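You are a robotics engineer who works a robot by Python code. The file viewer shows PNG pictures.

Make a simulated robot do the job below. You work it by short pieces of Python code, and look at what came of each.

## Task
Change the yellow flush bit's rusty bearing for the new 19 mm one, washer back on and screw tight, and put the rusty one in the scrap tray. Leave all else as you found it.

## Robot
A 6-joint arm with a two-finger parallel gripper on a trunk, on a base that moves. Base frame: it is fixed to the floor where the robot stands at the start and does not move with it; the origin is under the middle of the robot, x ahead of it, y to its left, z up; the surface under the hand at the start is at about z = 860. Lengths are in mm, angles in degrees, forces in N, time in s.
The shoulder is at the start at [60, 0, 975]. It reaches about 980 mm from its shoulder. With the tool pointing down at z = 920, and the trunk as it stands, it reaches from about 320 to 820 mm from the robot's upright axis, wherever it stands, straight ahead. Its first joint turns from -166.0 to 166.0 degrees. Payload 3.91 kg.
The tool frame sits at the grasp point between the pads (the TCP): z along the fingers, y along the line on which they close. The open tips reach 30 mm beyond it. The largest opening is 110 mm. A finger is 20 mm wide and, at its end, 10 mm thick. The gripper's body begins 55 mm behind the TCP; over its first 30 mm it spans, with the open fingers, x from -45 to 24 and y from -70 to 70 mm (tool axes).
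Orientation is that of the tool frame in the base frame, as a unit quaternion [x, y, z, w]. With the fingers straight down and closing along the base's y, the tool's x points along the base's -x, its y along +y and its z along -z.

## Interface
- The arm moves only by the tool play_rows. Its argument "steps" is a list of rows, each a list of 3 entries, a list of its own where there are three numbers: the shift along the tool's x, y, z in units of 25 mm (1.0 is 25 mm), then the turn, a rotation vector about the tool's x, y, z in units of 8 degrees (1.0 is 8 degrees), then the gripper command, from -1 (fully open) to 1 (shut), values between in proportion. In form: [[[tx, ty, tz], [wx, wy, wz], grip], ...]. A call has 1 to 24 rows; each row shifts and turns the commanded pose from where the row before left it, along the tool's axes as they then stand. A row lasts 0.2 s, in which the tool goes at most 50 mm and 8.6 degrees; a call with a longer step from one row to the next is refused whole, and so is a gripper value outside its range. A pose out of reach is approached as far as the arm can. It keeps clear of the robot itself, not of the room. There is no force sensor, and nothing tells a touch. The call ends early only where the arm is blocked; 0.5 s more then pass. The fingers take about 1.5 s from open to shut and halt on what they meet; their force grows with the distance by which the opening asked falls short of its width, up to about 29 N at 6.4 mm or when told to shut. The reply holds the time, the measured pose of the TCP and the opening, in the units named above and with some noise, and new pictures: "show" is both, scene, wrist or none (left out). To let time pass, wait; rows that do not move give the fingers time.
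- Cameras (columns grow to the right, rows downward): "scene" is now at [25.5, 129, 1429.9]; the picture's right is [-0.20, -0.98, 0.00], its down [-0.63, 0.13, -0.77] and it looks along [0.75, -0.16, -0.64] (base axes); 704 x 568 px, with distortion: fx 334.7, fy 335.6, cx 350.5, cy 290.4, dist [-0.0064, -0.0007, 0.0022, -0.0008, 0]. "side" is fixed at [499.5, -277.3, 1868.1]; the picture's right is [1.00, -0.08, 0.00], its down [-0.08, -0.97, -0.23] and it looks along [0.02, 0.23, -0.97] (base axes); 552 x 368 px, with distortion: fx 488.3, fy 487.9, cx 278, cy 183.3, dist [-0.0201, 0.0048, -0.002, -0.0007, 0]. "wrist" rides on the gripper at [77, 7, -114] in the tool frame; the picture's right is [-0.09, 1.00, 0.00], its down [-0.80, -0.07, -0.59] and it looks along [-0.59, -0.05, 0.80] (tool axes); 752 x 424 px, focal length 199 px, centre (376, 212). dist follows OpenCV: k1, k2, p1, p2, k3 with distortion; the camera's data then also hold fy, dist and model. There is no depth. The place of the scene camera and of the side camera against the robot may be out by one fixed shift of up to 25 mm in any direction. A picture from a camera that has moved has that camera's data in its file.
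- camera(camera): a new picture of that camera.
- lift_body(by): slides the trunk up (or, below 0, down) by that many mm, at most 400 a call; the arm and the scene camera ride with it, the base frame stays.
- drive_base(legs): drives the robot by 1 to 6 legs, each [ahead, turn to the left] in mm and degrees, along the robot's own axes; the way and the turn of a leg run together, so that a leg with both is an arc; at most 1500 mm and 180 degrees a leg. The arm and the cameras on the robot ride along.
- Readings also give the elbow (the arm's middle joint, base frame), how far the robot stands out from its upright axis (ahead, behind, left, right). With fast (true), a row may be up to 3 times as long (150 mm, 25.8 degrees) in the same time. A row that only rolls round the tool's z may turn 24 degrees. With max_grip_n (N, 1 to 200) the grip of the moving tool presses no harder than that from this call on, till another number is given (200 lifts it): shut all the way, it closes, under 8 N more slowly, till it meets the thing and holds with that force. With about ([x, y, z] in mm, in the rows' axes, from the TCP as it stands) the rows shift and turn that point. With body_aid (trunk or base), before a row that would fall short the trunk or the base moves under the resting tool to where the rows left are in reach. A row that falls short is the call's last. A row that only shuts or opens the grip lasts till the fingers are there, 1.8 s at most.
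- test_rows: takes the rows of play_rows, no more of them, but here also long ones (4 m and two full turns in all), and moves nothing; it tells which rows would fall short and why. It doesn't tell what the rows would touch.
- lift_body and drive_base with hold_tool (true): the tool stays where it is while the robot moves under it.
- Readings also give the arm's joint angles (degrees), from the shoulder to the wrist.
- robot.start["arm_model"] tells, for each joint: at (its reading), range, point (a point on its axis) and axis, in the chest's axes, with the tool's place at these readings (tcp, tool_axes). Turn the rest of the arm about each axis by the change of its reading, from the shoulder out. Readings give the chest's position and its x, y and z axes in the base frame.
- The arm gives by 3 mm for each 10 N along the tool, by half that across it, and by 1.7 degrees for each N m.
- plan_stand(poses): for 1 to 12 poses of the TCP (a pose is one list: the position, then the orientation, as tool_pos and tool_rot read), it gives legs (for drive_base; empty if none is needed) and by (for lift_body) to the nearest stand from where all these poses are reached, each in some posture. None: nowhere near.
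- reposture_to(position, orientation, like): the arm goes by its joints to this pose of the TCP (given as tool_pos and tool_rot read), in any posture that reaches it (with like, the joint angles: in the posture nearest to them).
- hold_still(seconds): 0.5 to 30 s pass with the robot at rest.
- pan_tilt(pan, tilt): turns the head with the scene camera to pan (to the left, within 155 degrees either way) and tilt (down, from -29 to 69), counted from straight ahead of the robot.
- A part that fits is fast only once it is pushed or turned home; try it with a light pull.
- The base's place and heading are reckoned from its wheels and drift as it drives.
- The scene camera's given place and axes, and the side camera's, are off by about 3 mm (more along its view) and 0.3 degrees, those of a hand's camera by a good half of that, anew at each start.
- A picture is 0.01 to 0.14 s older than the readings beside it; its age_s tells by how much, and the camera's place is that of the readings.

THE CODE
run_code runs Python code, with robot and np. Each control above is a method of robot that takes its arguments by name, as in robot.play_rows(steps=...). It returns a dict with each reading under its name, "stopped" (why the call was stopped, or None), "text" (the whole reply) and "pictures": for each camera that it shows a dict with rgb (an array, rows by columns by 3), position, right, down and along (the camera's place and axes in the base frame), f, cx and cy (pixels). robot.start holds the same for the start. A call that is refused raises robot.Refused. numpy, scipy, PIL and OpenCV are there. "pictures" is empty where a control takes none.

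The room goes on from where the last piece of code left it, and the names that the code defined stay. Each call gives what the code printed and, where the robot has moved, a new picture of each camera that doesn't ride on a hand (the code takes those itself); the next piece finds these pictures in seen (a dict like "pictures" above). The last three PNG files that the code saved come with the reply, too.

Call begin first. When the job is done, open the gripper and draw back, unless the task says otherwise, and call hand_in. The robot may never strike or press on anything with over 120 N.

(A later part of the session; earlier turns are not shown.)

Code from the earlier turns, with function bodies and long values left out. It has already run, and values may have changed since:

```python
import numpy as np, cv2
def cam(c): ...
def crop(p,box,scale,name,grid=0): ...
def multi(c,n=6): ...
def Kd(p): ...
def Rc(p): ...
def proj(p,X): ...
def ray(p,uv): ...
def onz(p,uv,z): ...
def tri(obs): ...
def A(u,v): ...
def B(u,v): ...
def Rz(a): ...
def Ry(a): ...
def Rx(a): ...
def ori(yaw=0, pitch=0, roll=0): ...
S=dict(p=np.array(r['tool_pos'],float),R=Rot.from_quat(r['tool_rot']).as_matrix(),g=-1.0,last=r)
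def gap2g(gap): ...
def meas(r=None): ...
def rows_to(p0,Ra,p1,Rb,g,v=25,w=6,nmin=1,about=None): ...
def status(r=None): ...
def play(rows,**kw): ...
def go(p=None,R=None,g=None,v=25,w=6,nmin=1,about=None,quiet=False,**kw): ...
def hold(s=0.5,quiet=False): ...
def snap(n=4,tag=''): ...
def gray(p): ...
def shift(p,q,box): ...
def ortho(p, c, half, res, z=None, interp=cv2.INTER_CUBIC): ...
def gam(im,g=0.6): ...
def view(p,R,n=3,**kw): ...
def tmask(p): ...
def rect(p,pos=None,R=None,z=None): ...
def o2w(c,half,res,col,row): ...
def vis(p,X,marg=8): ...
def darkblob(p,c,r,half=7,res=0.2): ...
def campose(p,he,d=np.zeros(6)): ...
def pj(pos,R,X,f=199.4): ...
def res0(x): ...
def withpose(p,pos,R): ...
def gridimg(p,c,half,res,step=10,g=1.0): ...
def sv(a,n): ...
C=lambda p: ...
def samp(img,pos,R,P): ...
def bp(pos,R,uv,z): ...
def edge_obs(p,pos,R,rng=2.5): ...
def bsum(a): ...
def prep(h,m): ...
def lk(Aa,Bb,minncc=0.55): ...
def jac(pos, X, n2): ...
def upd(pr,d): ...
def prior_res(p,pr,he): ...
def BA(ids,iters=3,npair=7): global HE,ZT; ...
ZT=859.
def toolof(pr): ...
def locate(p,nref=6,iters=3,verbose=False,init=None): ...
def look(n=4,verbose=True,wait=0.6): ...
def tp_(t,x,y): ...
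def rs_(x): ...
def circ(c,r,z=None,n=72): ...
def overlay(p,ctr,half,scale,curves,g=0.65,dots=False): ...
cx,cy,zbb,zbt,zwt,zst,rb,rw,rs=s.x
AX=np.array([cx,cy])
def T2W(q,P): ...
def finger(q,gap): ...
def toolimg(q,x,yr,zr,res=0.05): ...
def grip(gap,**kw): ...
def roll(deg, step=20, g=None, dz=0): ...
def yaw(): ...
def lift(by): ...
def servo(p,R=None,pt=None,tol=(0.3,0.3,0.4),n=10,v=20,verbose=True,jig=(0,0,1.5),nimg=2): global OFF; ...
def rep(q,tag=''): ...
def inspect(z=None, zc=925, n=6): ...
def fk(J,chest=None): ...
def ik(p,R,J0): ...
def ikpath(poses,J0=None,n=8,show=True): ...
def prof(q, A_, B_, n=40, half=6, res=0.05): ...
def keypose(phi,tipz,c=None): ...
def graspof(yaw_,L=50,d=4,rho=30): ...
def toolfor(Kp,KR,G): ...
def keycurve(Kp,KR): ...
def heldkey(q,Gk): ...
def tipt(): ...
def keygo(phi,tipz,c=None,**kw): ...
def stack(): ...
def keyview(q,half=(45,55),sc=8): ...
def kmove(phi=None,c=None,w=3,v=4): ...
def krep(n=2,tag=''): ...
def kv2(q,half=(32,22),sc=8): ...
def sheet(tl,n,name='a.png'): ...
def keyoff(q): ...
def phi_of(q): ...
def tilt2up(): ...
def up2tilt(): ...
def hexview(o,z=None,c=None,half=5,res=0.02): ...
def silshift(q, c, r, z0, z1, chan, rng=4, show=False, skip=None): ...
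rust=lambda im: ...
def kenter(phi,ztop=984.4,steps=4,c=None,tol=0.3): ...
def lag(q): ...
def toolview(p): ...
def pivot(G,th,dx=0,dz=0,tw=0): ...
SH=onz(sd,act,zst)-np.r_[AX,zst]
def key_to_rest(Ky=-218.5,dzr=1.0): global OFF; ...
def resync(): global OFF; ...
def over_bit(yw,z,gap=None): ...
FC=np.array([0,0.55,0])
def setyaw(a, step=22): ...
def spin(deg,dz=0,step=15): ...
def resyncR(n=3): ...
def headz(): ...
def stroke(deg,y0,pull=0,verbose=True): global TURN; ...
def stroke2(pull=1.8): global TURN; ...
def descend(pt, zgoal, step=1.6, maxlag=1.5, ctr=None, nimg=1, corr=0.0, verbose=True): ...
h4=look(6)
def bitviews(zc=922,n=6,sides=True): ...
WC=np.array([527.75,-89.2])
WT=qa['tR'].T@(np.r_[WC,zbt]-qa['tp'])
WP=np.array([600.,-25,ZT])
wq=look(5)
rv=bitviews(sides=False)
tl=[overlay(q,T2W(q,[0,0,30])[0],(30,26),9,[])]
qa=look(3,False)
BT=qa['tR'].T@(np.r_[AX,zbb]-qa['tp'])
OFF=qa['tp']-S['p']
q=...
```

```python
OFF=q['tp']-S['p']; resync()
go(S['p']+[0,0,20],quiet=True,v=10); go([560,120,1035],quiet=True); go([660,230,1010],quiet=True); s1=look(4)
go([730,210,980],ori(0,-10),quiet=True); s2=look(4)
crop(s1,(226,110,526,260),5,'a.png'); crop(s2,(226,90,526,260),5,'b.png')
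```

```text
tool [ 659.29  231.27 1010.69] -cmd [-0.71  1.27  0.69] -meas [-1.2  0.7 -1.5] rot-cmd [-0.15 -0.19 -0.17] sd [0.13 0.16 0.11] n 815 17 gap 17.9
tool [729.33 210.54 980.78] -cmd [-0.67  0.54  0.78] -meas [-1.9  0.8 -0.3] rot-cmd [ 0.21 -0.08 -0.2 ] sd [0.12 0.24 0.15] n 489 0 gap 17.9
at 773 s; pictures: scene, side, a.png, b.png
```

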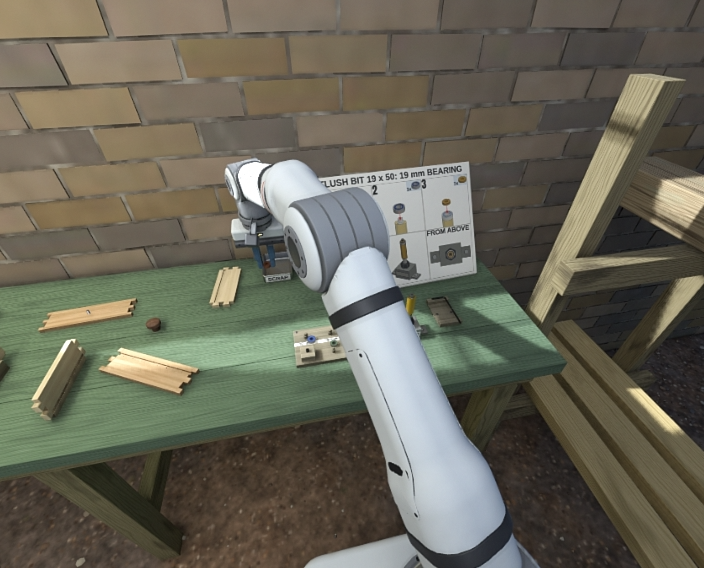

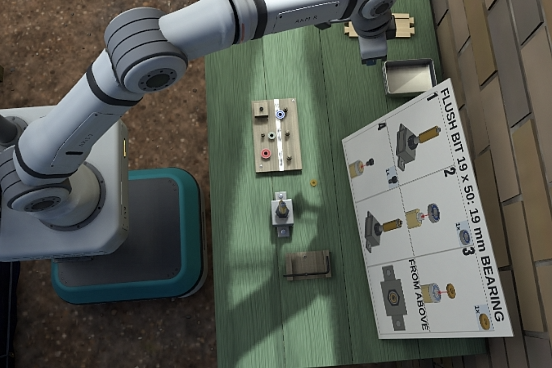

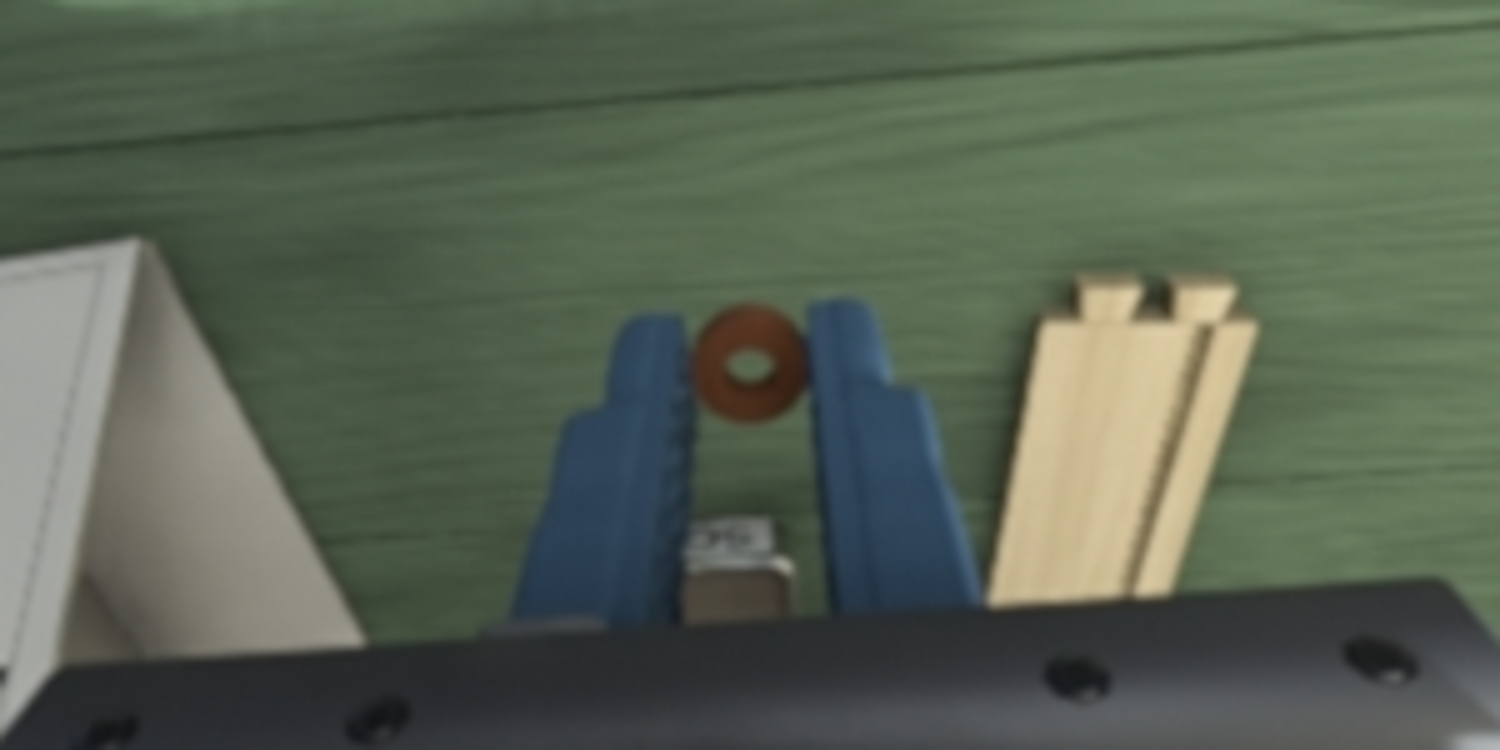

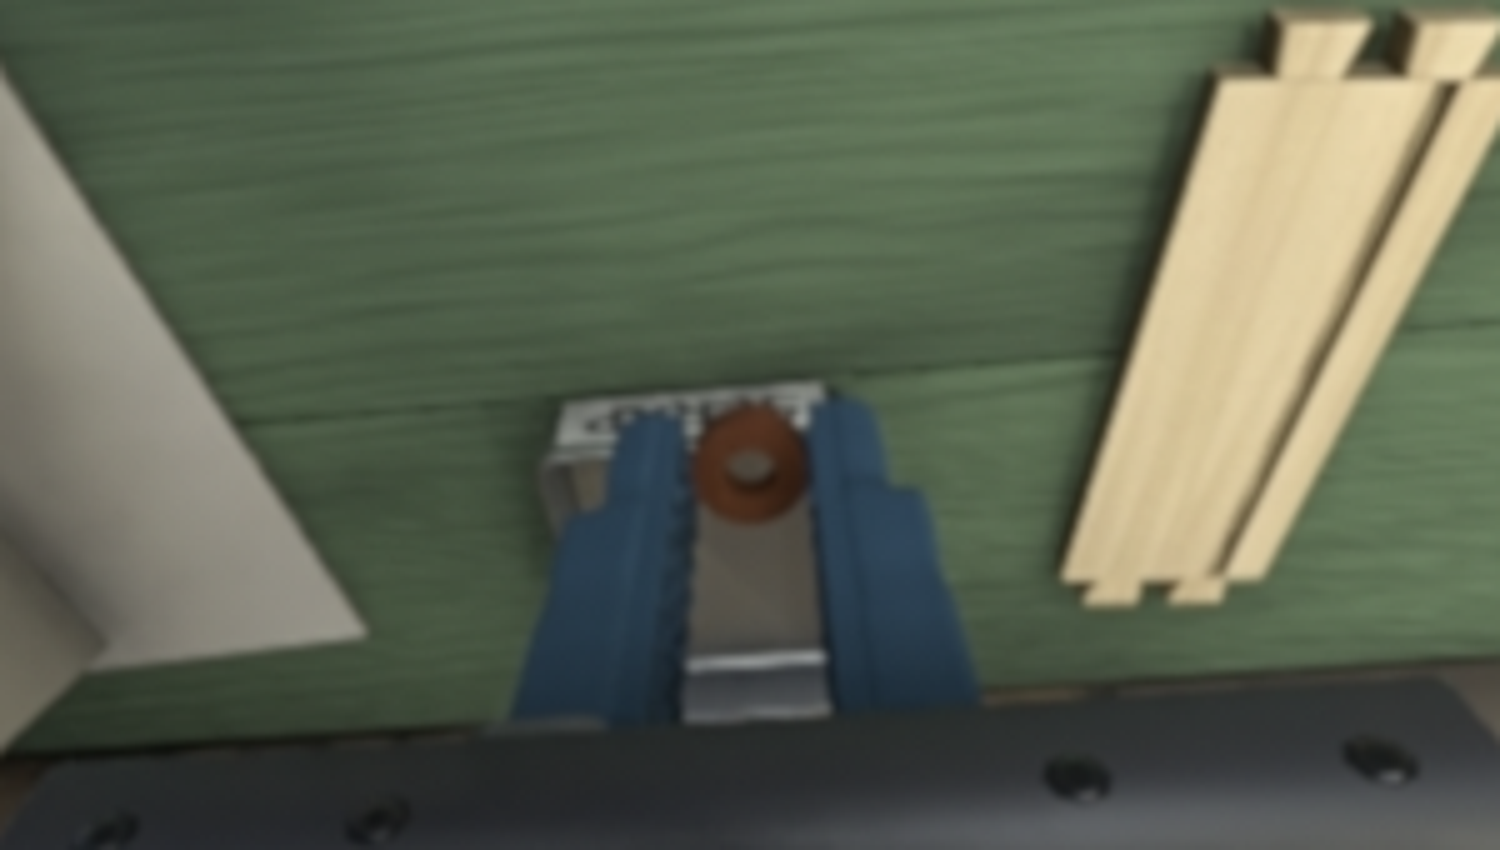

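```python
f2=lambda x,y:(226+x/5-.5,90+y/5-.5); f1=lambda x,y:(226+x/5-.5,110+y/5-.5)
for x,y in ((565,403),(823,383),(760,657)): print(onz(s2,f2(x,y),ZT+1).round(1))
print(onz(s1,f1(775,517),ZT+1).round(1))
for z in (875,880,885,890): print(z,onz(s2,f2(545,460),z).round(1),onz(s1,f1(790,562),z).round(1),onz(s2,f2(760,712),z).round(1))
sd=multi('side',6); sd2=dict(sd); sd2['position']=sd['position']-SH
sv(gridimg(sd2,[810,195,882],(70,60),0.2,20),'a.png')
Rt=ori(0,-10); pt_=np.array([800,197,ZT+5])-Rt@BT
ikpath([(pt_+[0,0,70],Rt),(pt_,Rt)])
print(robot.test_rows(steps=rows_to(S['p'],S['R'],pt_+[0,0,70],Rt,1)+rows_to(pt_+[0,0,70],Rt,pt_,Rt,1))['text'])
```

```text
[781.6 159.7 859.7]
[782.4 227.2 859.7]
[888.5 202.  859.7]
[782.2 228.2 859.7]
875 [787.9 154.8 875. ] [789.3 232.3 875. ] [898.7 200.8 875. ]
880 [784.2 156.3 880. ] [785.2 232.4 880. ] [892.3 201.2 880. ]
885 [780.4 157.8 885. ] [781.1 232.5 885. ] [885.8 201.6 885. ]
890 [776.7 159.4 890. ] [776.9 232.7 890. ] [879.4 202.  890. ]
[794. 197. 965.] J [-16.  56.   0.  40.  -3.  74.  16.] min|J6| 66 maxstep 4  wrist [ 759.  197. 1167.] elbow [ 401.   96. 1168.]
[794. 197. 895.] J [-16.  58.   0.  47.  -3.  65.  17.] min|J6| 65 maxstep 1  wrist [ 759.  197. 1097.] elbow [ 406.   97. 1158.]
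every row is in reach
at 773 s; pictures: scene, side, a.png
```

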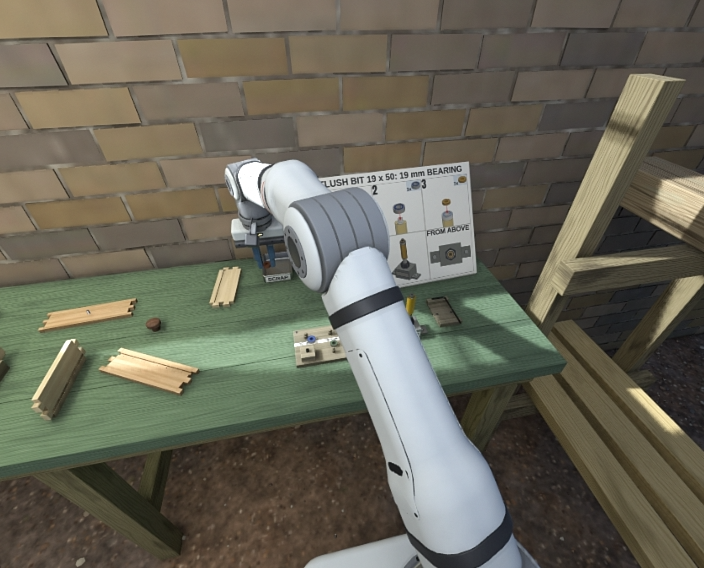

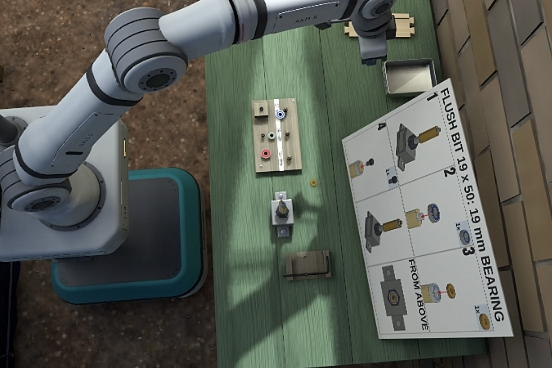

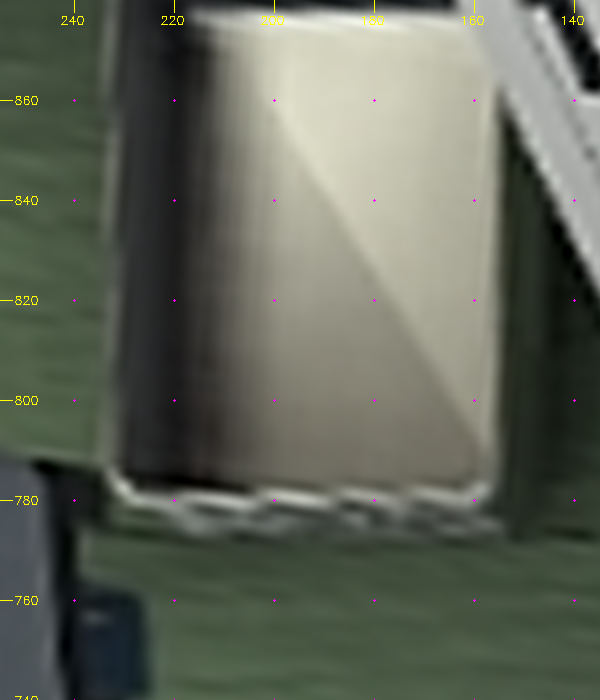

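```python
OFF=s2['tp']-S['p']; resync()
pt_=np.array([818,195,ZT+3])-Rt@BT
go(pt_+[0,0,70],Rt,quiet=True,v=15); go(pt_+[0,0,30],quiet=True,v=12); q=look(2,False); rep(q); print(q['mp'],q['sd'])
a=overlay(q,T2W(q,[0,0,30])[0],(70,50),5,[])
go(pt_+[0,0,8],quiet=True,v=6); q=look(1,False); rep(q); OFF=np.array([0,0,(q['tp']-S['p'])[2]])
out=descend(BT,ZT+1.5,maxlag=1.0)
q=out[-1]; b=overlay(q,T2W(q,[0,0,30])[0],(70,50),5,[])
grip(25); go(S['p']+[0,0,10],quiet=True,v=4); go(S['p']+[0,0,50],quiet=True,v=15); q=look(3,False)
c=overlay(q,T2W(q,[0,0,45])[0],(70,50),5,[])
sheet([a,b,c],2)
go([700,210,1000],ori(0),quiet=True); go([600,140,980],quiet=True); q=look(2); OFF=q['tp']-S['p']; resync()
```

```text
tool [812.84 194.3  923.88] -cmd [ 0.43 -0.34  0.87] rot-cmd [ 0.19  0.01 -0.18] gap 17.9 t 776.1
[813.7 194.  924.3] [0.10436923 0.29945264 0.36579951]
 tool [812.47 193.97 902.5 ] -cmd [ 0.07 -0.67  1.49] rot-cmd [ 0.21 -0.16 -0.17] gap 17.9 t 777.8
  pt [818.37 193.93 869.88] lag [ 0.37 -1.07  0.31] gap 17.9 rot [ 0.21 -0.01 -0.22]
  pt [818.55 193.84 867.95] lag [ 0.55 -1.16 -0.01] gap 17.9 rot [ 0.11 -0.19 -0.15]
  pt [818.63 193.29 866.15] lag [ 0.63 -1.71 -0.22] gap 17.9 rot [ 0.29 -0.05 -0.2 ]
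  pt [818.93 193.94 864.59] lag [ 0.93 -1.06 -0.17] gap 17.9 rot [ 0.15 -0.06 -0.2 ]
  pt [818.31 193.91 864.98] lag [ 0.31 -1.09  1.82] gap 17.9 rot [ 0.25 -0.22 -0.19]
tool [601.27 139.79 981.91] -cmd [ 1.27 -0.21  1.91] -meas [-0.1  0.3 -0.9] rot-cmd [ 0.02 -0.14 -0.26] sd [0.12 0.12 0.08] n 884 23 gap 24.6
at 789 s; pictures: scene, side, a.png
```

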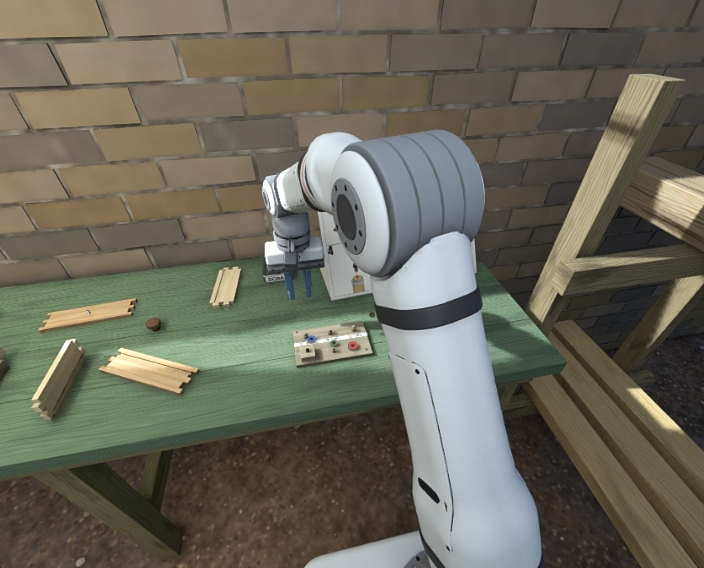

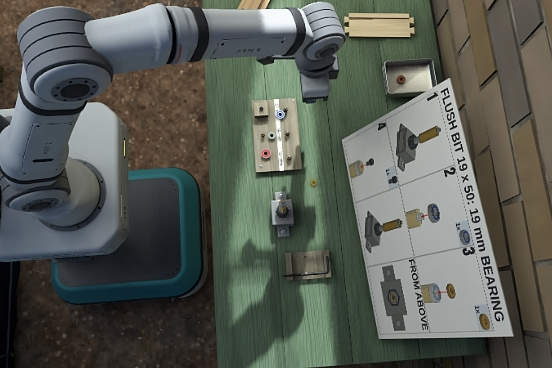

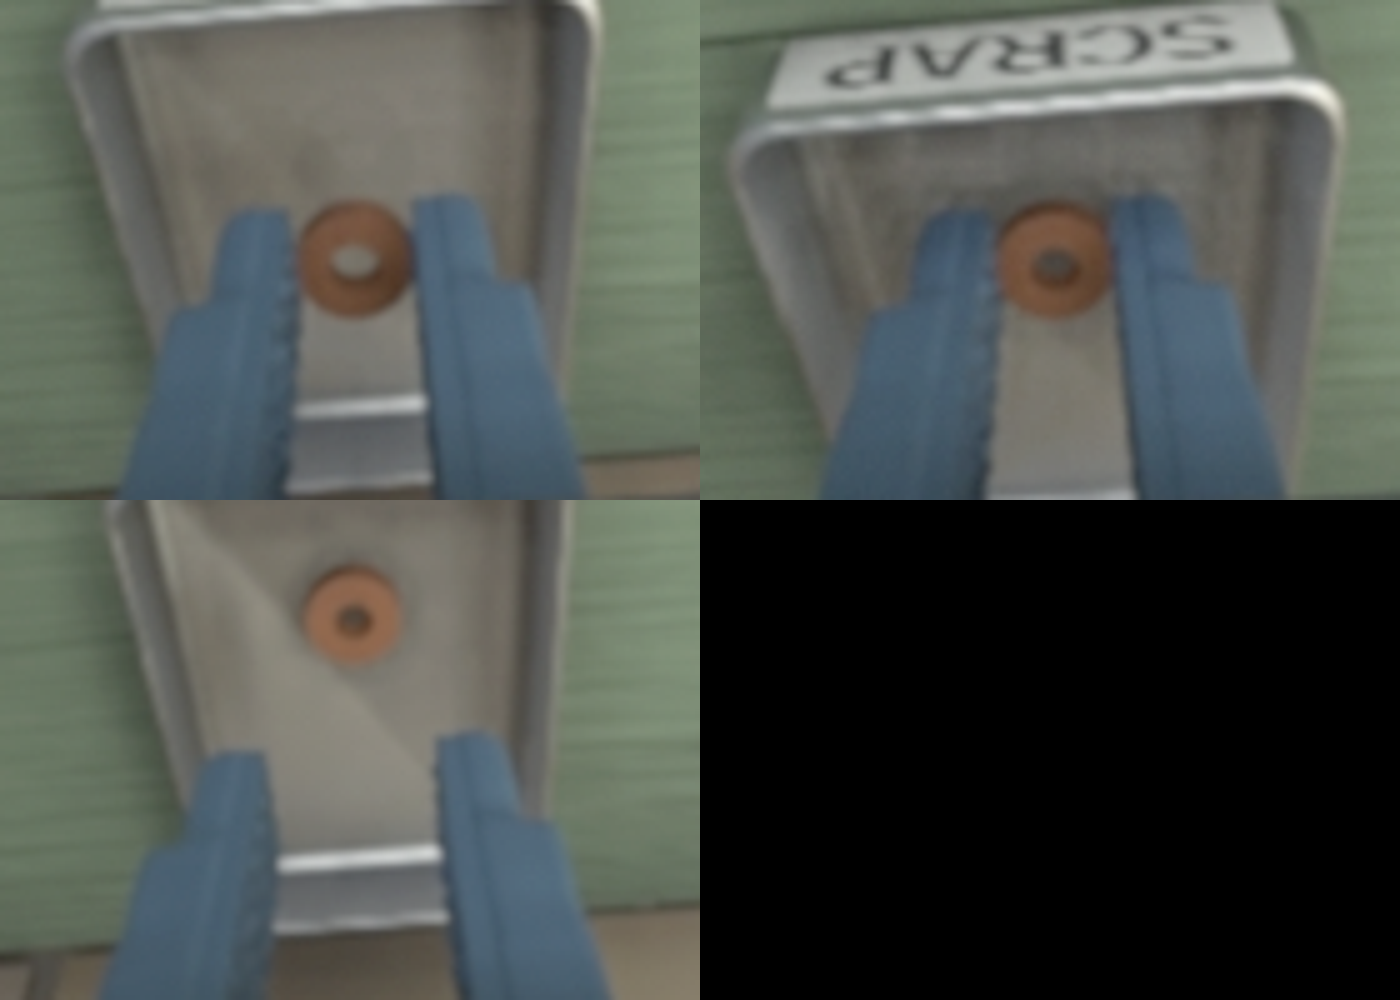

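```python
go([600,125,925],quiet=True); bq=look(6); go([575,125,920],quiet=True); bq2=look(6)
BL=np.array([541.4,129.6])
sv(np.hstack([gridimg(q,[*BL,874.4],20,0.07,5,0.8) for q in (bq,bq2,h4)]),'b.png')
go([590,60,1035],quiet=True); sv_=bitviews()
sheet([overlay(o,[cx,cy,975],(62,55),4.5,[circ(AX,9.5,zbb),circ(AX,3.85,zbb),circ(AX,3.85,zbt-0.3)],dots=True) for o in sv_],3)
```

```text
tool [599.97 123.97 924.2 ] -cmd [-0.03 -1.03 -0.8 ] -meas [ 0.8  1.4 -1.3] rot-cmd [ 0.02 -0.21 -0.26] sd [0.09 0.1  0.07] n 712 23 gap 24.6
tool [574.94 124.01 918.34] -cmd [-0.06 -0.99 -1.66] -meas [-1.2  0.4 -1.9] rot-cmd [ 0.02 -0.16 -0.25] sd [0.08 0.09 0.07] n 871 28 gap 24.6
at 801 s; pictures: scene, side, b.png, a.png
```

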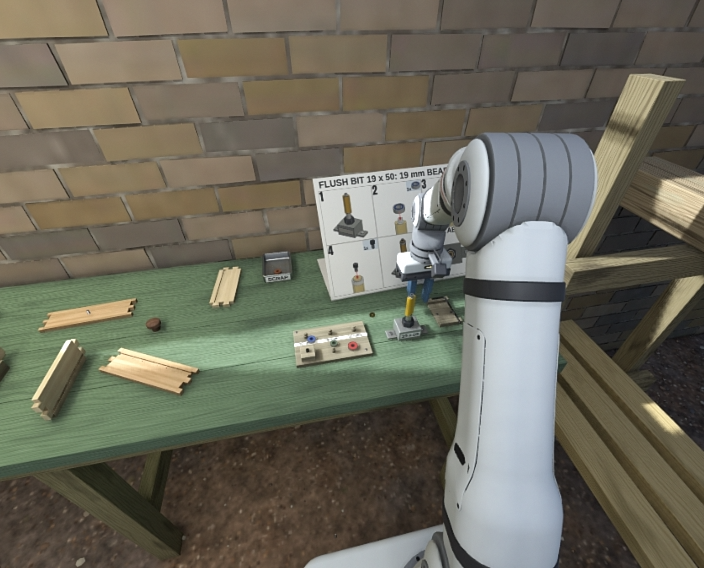

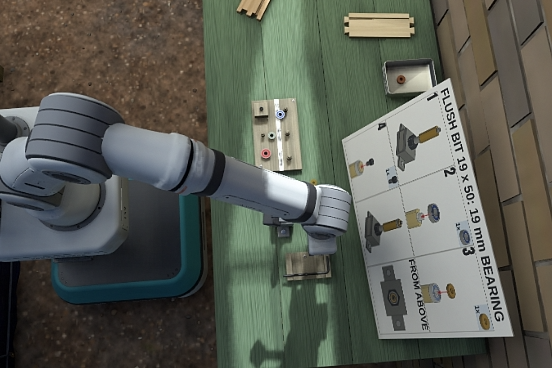

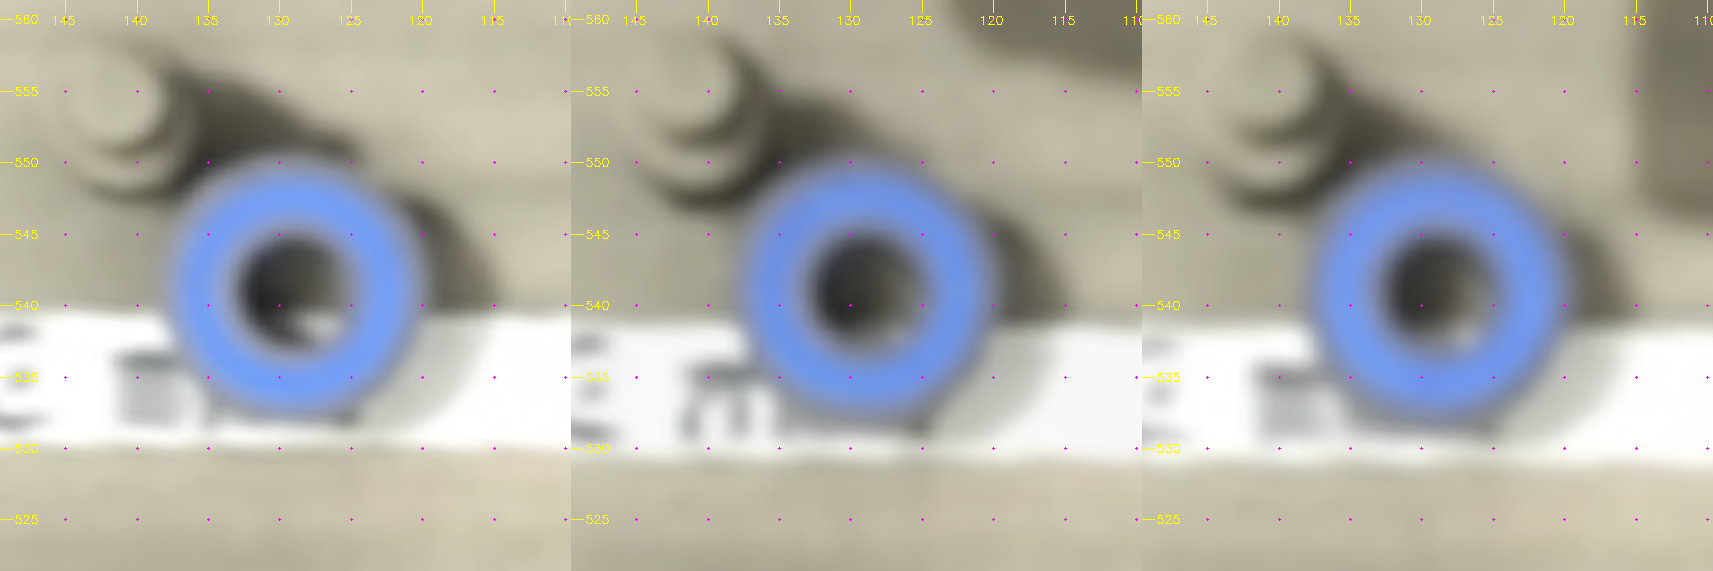

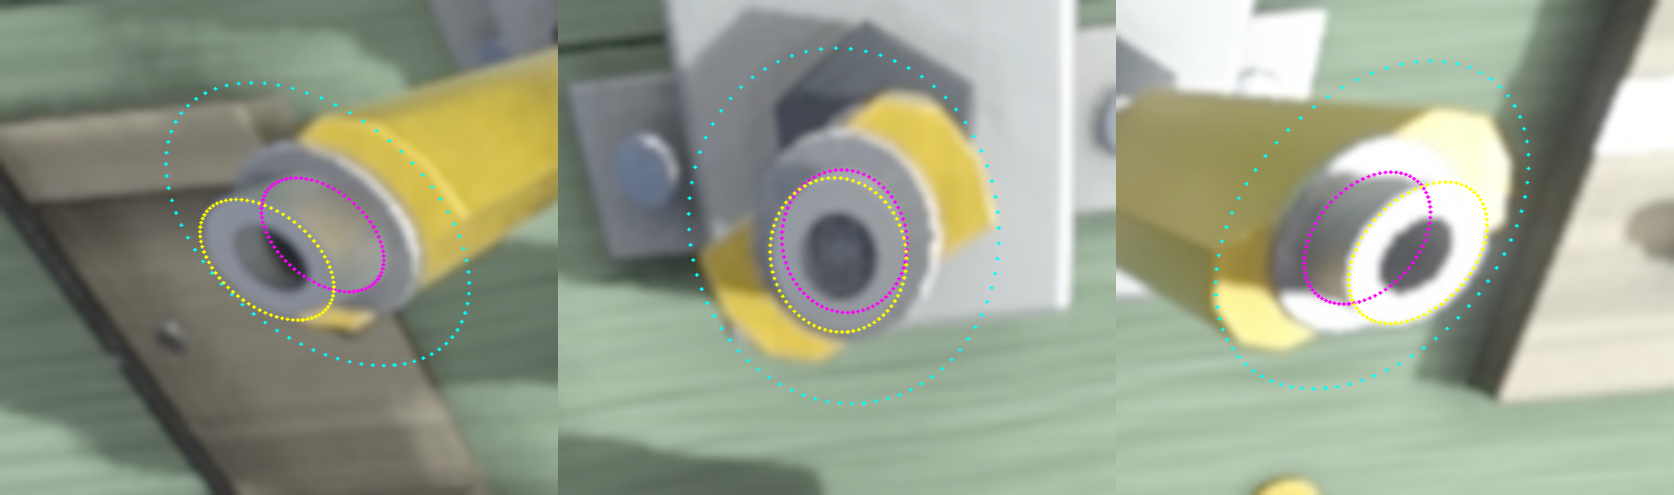

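```python
BL=np.array([541.1,129.0]); ZB=868.4
go([592,-135,1035],quiet=True); go([545,100,1030],ori(20),quiet=True); R=ori(44); go(np.r_[BL,930]-R@FC,R,quiet=True); S['yaw']=44.
q=servo(np.r_[BL,916],pt=FC,tol=(0.5,0.5,0.8),v=8); resync()
tl=[overlay(q,T2W(q,[0,0,35])[0],(40,36),7,[circ(BL,9.5,874.4,24)]+finger(q,q['gap']),dots=True)]
q=servo(np.r_[BL,ZB+31.0],pt=FC,tol=(0.5,0.4,0.4),v=3); rep(q)
tl.append(overlay(q,T2W(q,[0,0,35])[0],(40,36),7,[circ(BL,9.5,874.4,24)],dots=True))
print(grip(0)); qa=look(3,False); rep(qa); tl.append(overlay(qa,T2W(qa,[0,0,35])[0],(40,36),7,[]))
BT=qa['tR'].T@(np.r_[BL,ZB]-qa['tp']); print('bearing bottom in tool',BT)
go(S['p']+[0,0,22],quiet=True,v=4); q=look(5,False); rep(q); tl.append(overlay(q,T2W(q,[0,0,35])[0],(40,36),7,[]))
sheet(tl,2)
```

```text
servo 2 err [ 0.09 -0.06 -0.54] off [ 0.23  0.25 -1.51] rot [ 0.08 -0.01 -0.14] sd [0.09 0.14 0.06] gap 24.6
servo 5 err [-0.49 -0.01  0.01] off [ 0.21 -0.04 -0.36] rot [ 0.02 -0.   -0.14] sd [0.08 0.15 0.06] gap 24.6
 tool [540.99 128.59 899.41] -cmd [-0.2  -0.06 -0.44] rot-cmd [ 0.02 -0.   -0.14] gap 24.6 t 818.2
17.6
 tool [541.13 128.75 899.15] -cmd [-0.06  0.1  -0.71] rot-cmd [ 0.02  0.01 -0.14] gap 17.6 t 819.8
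bearing bottom in tool [-0.14928381  0.19273642 30.74631676]
 tool [540.54 128.49 921.05] -cmd [-0.65 -0.16 -0.81] rot-cmd [ 0.09 -0.04 -0.13] gap 17.6 t 822.0
at 822 s; pictures: scene, side, a.png
```

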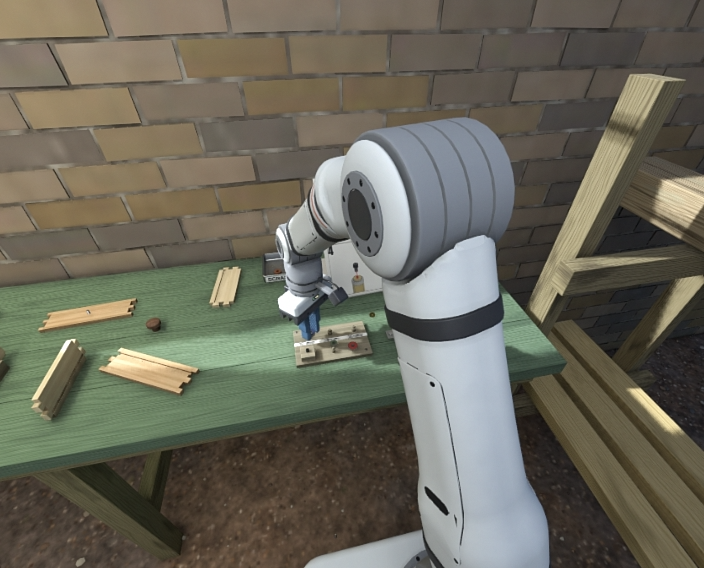

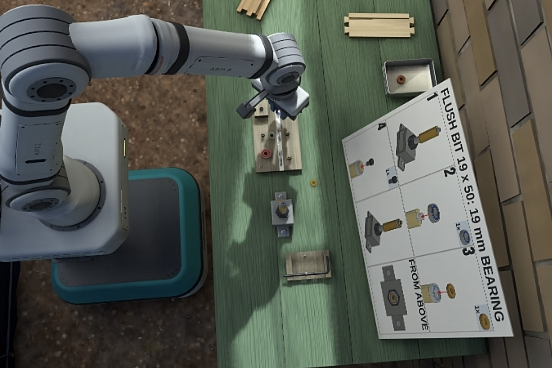

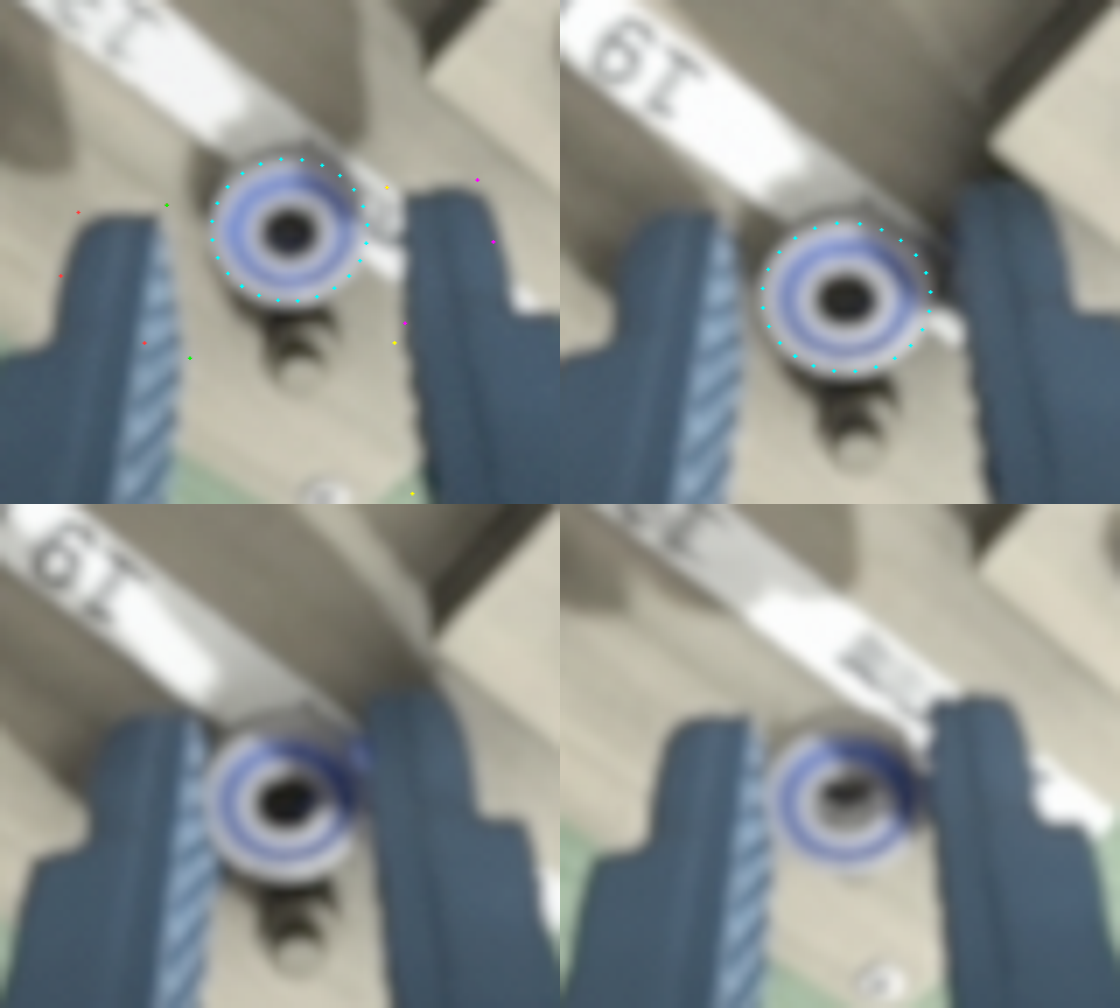

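```python
resync()
go([540,100,1030],ori(20),quiet=True,v=20); go(np.r_[AX,1030],ori(0),quiet=True,v=20); S['yaw']=0.
go(np.r_[AX,1016],quiet=True,v=8); q=look(8)
def ringfit(p,c,chan,r_in,r_out,iters=3):
    # centre of a coloured ring in the plane z=c[2] (p may be a tool-frame view)
    c=np.array(c,float); img=chan(p['rgb'].astype(np.float32)); an=np.linspace(0,2*np.pi,48,endpoint=False); D=np.c_[np.cos(an),np.sin(an),0*an]
    for it in range(iters):
        A_=[];b_=[]
        for k,(r0,sg) in enumerate(((r_in,1),(r_out,-1))):
            if r0 is None: continue
            ts=np.arange(-1.8,1.81,0.05); P=c+D[:,None]*(r0+ts)[None,:,None]
            v,_=samp(img,p['position'],Rc(p),P); g=sg*np.gradient(cv2.GaussianBlur(v,(0,0),4,sigmaY=0.01),axis=1); j=g[:,4:-4].argmax(1)+4
            for i in range(48): A_.append([D[i,0],D[i,1],k==0,k==1]); b_.append(ts[j[i]])
        A_=np.array(A_,float);b_=np.array(b_); w=np.ones(len(b_))
        for k in range(10):
            x=np.linalg.solve(A_.T@(A_*w[:,None])+1e-3*np.eye(4),A_.T@(w*b_)); e=A_@x-b_; w=1/(1+(e/0.15)**2)
        c[:2]+=x[:2]
    return c,x[2:]+[r_in or 0,r_out or 0],np.median(abs(e))
blue=lambda im: im[...,2]-im[...,0]
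print(ringfit(toolview(q),[0,0.5,BT[2]-6],blue,5.2,8.2))
for o in (bq,bq2,h4): print(ringfit(o,[*BL,874.4],blue,5.2,8.2))
for o in (rv[0],): print(ringfit(o,[*AX,zbt],rust,4.0,9.4))
dk=lambda im: im.mean(-1)
for z in (976.4,976.7,977): print([ringfit(o,[*AX,z],dk,2.1,None)[0].round(2) for o in sv_])
sv(overlay(q,T2W(q,[0,0,32])[0],(24,28),14,[T2W(q,circ([BT[0],0.5],8.2,BT[2]-6,24))],dots=True),'a.png')
```

```text
tool [ 526.51  -89.33 1017.27] -cmd [-1.17 -0.36  1.27] -meas [ 0.6 -0.1 -1.3] rot-cmd [-0.19 -0.15 -0.09] sd [0.12 0.11 0.08] n 1495 37 gap 17.6
(array([-0.19745369,  0.30569529, 24.74631676]), array([5.1393083 , 7.77009834]), np.float64(0.16830446895374956))
(array([540.97618662, 129.17845668, 874.4       ]), array([5.06152607, 7.97581741]), np.float64(0.13289341632085389))
(array([541.0642994 , 129.00952982, 874.4       ]), array([5.05780493, 8.05098276]), np.float64(0.1402790596504626))
(array([541.04600854, 128.91473609, 874.4       ]), array([4.86661142, 8.20654385]), np.float64(0.21458831920639532))
(array([527.77206187, -89.00908623, 976.9813703 ]), array([3.8890801 , 9.46809756]), np.float64(0.02776857908948961))
[array([527.6 , -88.95, 976.4 ]), array([527.68, -88.93, 976.4 ]), array([527.77, -88.85, 976.4 ])]
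[array([527.53, -88.69, 976.7 ]), array([527.64, -88.9 , 976.7 ]), array([527.7 , -89.04, 976.7 ])]
[array([527.47, -88.43, 977.  ]), array([527.6 , -88.88, 977.  ]), array([527.64, -89.23, 977.  ])]
at 827 s; pictures: scene, side, a.png
```

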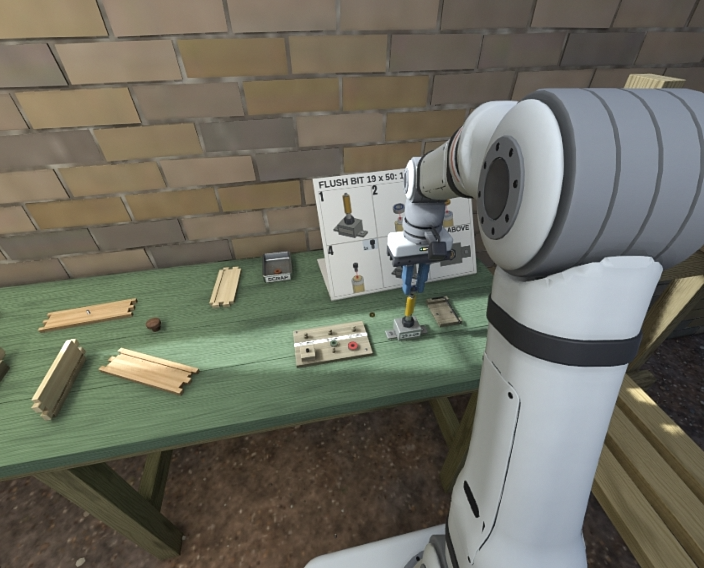

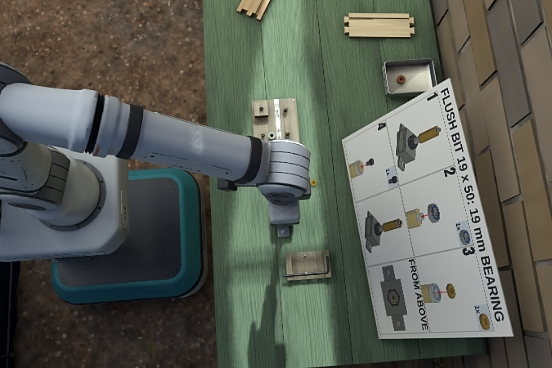

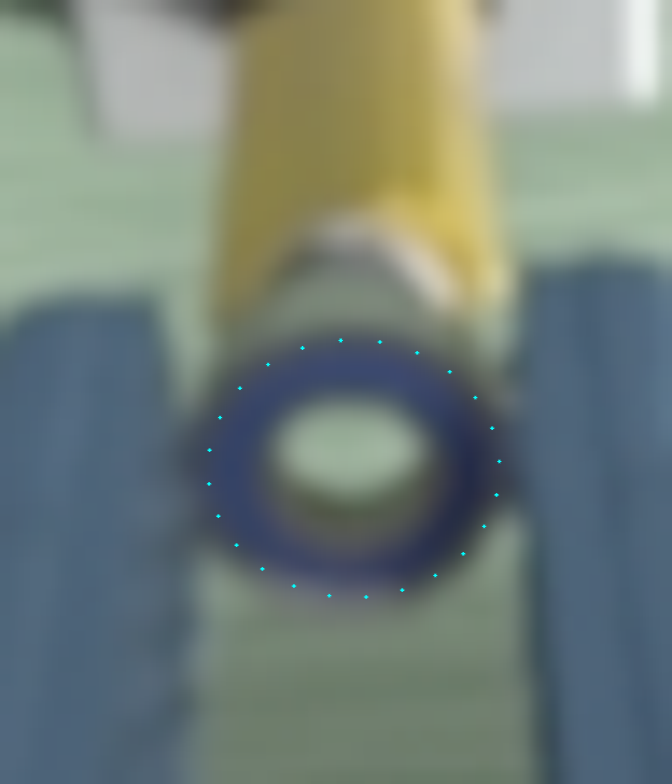

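```python
AX=np.array([527.7,-88.92]); BT=np.array([-0.2,0.36,BT[2]])
q=servo(np.r_[AX,977.9],pt=BT,tol=(0.17,0.17,0.7),v=3,n=16)
out=descend(BT,zbb-0.3,ctr=AX,maxlag=1.3,step=1.7)
q=out[-1]; sv(overlay(q,T2W(q,[0,0,32])[0],(24,28),14,[]),'a.png')
```

```text
servo 2 err [-0.1  -0.09 -0.3 ] off [-1.04 -0.06  0.32] rot [-0.19 -0.11 -0.09] sd [0.11 0.11 0.08] gap 17.6
  pt [  0.2   -0.11 975.93] lag [ 0.11 -0.12 -0.15] gap 17.6 rot [-0.18 -0.17 -0.09]
  pt [  0.24  -0.08 974.63] lag [ 0.15 -0.09  0.26] gap 17.6 rot [-0.2  -0.15 -0.1 ]
  pt [  0.02   0.12 972.57] lag [-0.07  0.11 -0.1 ] gap 17.6 rot [-0.33 -0.11 -0.1 ]
  pt [  0.07   0.1  970.71] lag [-0.02  0.08 -0.26] gap 17.6 rot [-0.2  -0.14 -0.09]
  pt [  0.13   0.03 970.66] lag [0.04 0.02 0.89] gap 17.6 rot [-0.2  -0.18 -0.1 ]
at 836 s; pictures: scene, side, a.png
```

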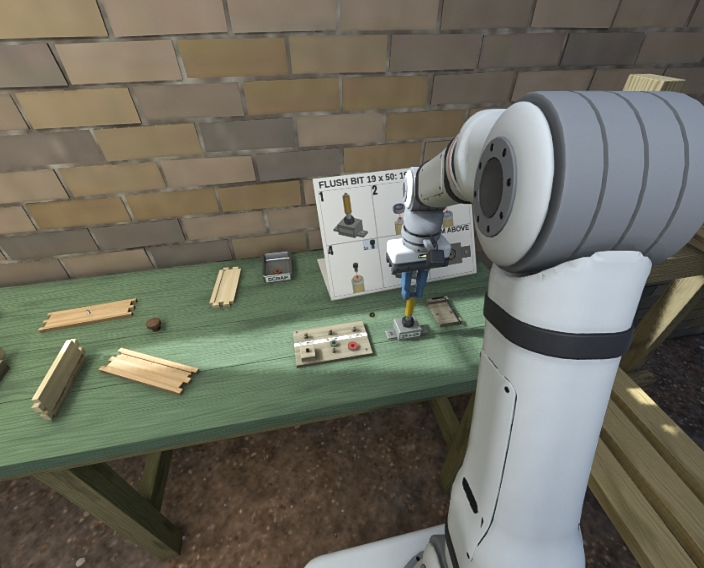

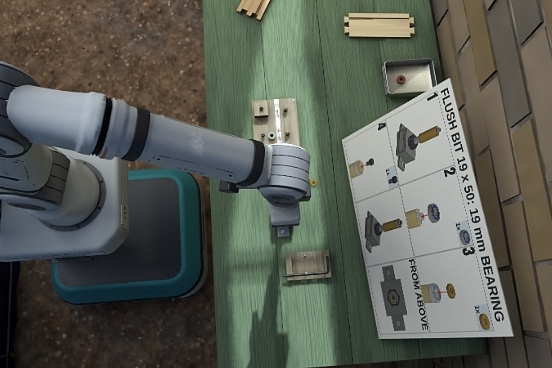

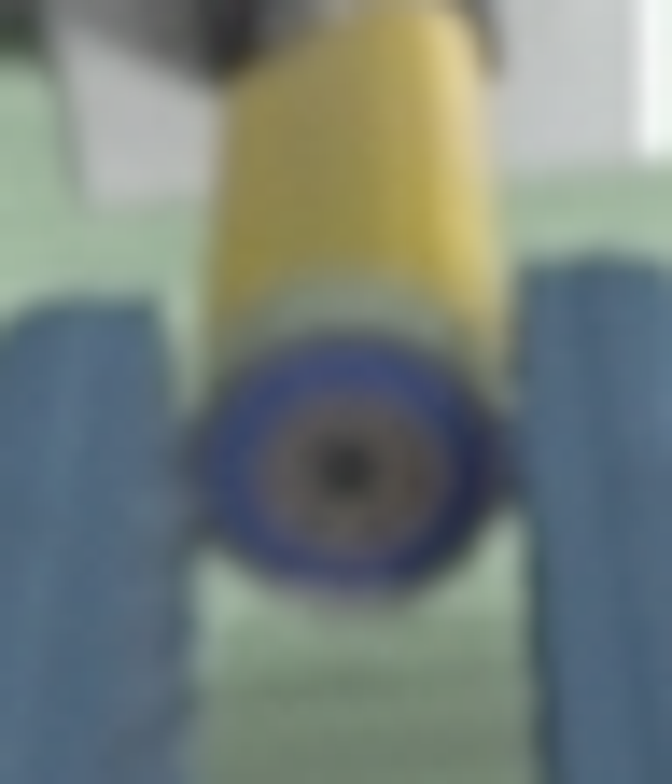

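```python
go(S['p']+[0,0,-2],quiet=True); q=look(2,False); print(T2W(q,BT)); go(S['p']+[0,0,2.5],quiet=True)
grip(25); go(S['p']+[0,0,14],quiet=True,v=4); resync()
nv=bitviews()
sheet([overlay(o,[cx,cy,975],(62,55),4.5,[circ(AX,9.5,zbb),circ(AX,9.5,zbt)],dots=True) for o in nv],3)
for z in (976.4,976.7,977,977.3): print(z,[ringfit(o,[*AX,z],blue,5.1,8.1)[0][:2].round(2) for o in nv])
```

```text
[[527.82645799 -88.84549968 970.66183081]]
976.4 [array([527.91, -88.71]), array([527.91, -88.7 ]), array([528.03, -88.55])]
976.7 [array([527.84, -88.46]), array([527.87, -88.68]), array([527.96, -88.74])]
977 [array([527.79, -88.22]), array([527.83, -88.66]), array([527.9 , -88.92])]
977.3 [array([527.73, -87.97]), array([527.79, -88.63]), array([527.84, -89.11])]
at 847 s; pictures: scene, side, a.png
```

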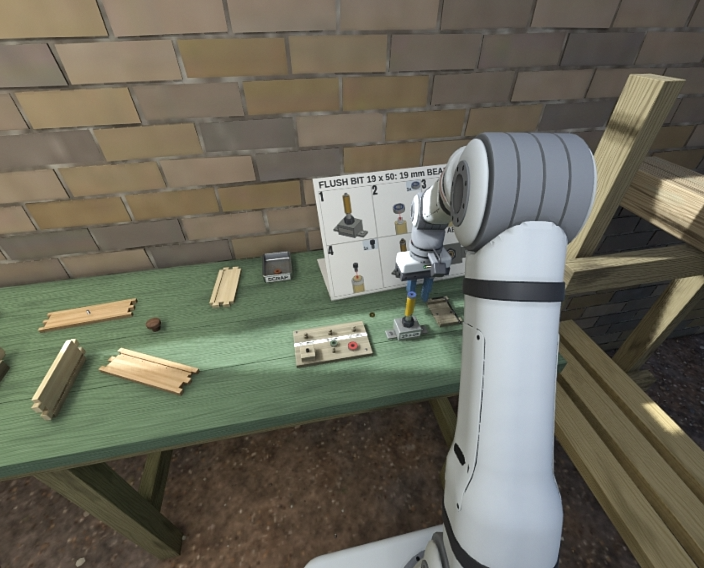

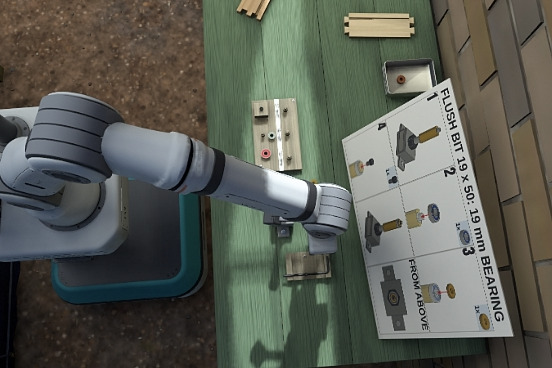

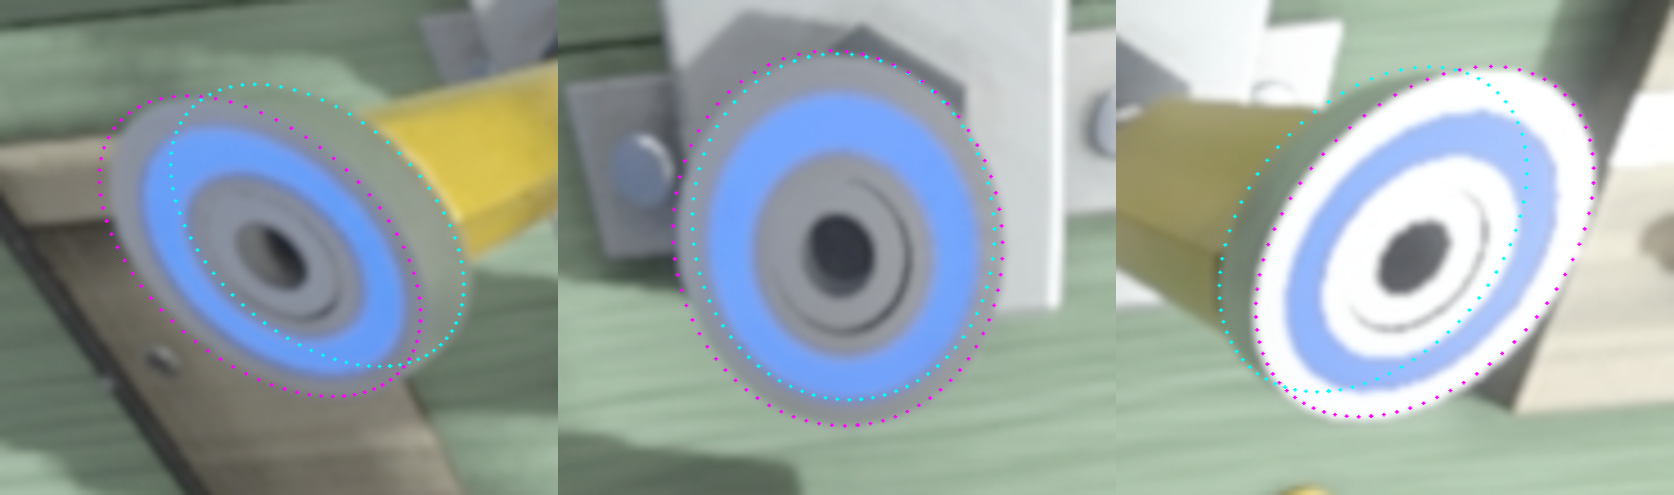

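```python
brass=lambda im: im[...,0]-im[...,1]
c,r_,e=ringfit(wq,[600.2,-26,ZT+2.7],brass,2.8,7); print(c,r_,e); WB=c[:2]
go([592,-135,1035],quiet=True); go([600,-26,1035],quiet=True); grip(20); go(np.r_[WB,905]-S['R']@FC,quiet=True)
q=servo(np.r_[WB,ZT+34.5],pt=FC,tol=(0.5,0.5,0.7),v=5)
q=servo(np.r_[WB,ZT+30.25],pt=FC,tol=(0.4,0.4,0.25),v=2,n=12); rep(q)
tl=[overlay(q,T2W(q,[0,0,32])[0],(26,26),10,[circ(WB,7,ZT+2.7,24)],dots=True)]
print(grip(0,max_grip_n=15)); qa=look(3,False); rep(qa); tl.append(overlay(qa,T2W(qa,[0,0,32])[0],(26,26),10,[]))
WT=qa['tR'].T@(np.r_[WB,ZT]-qa['tp']); print('washer bottom in tool',WT)
go(S['p']+[0,0,10],quiet=True,v=2); q=look(6,False); rep(q); tl.append(overlay(q,T2W(q,[0,0,32])[0],(26,26),10,[]))
print(ringfit(toolview(q),[0,0.4,WT[2]-2.7],brass,None,7), ringfit(toolview(qa),[0,0.4,WT[2]-2.7],brass,None,7))
sheet(tl,3)
```

```text
[599.82282756 -26.29380727 861.37774612] [2.41378185 6.80782323] 0.2094481741704474
servo 1 err [0.32 0.14 0.44] off [ 0.08  0.14 -0.26] rot [-0.24 -0.16 -0.08] sd [0.07 0.12 0.06] gap 19.6
servo 6 err [ 0.14  0.14 -0.18] off [ 0.08  1.14 -0.24] rot [-0.27 -0.09 -0.07] sd [0.07 0.11 0.06] gap 19.5
 tool [599.96 -26.7  888.75] -cmd [ 0.14  1.39 -0.32] rot-cmd [-0.27 -0.09 -0.07] gap 19.5 t 863.0
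13.1
 tool [600.08 -26.25 888.73] -cmd [ 0.26  1.84 -0.34] rot-cmd [-0.24 -0.   -0.03] gap 13.1 t 864.6
washer bottom in tool [ 0.25707894  0.08241442 30.04903274]
 tool [600.22 -27.02 898.68] -cmd [ 0.39  1.06 -0.39] rot-cmd [-0.22  0.   -0.02] gap 13.1 t 866.6
(array([ 0.40844581,  0.28129409, 27.34903274]), array([0.        , 6.86242018]), np.float64(0.2142751380559893)) (array([ 0.11266474,  0.23466049, 27.34903274]), array([0.        , 7.00863296]), np.float64(0.2537384554115813))
at 867 s; pictures: scene, side, a.png
```

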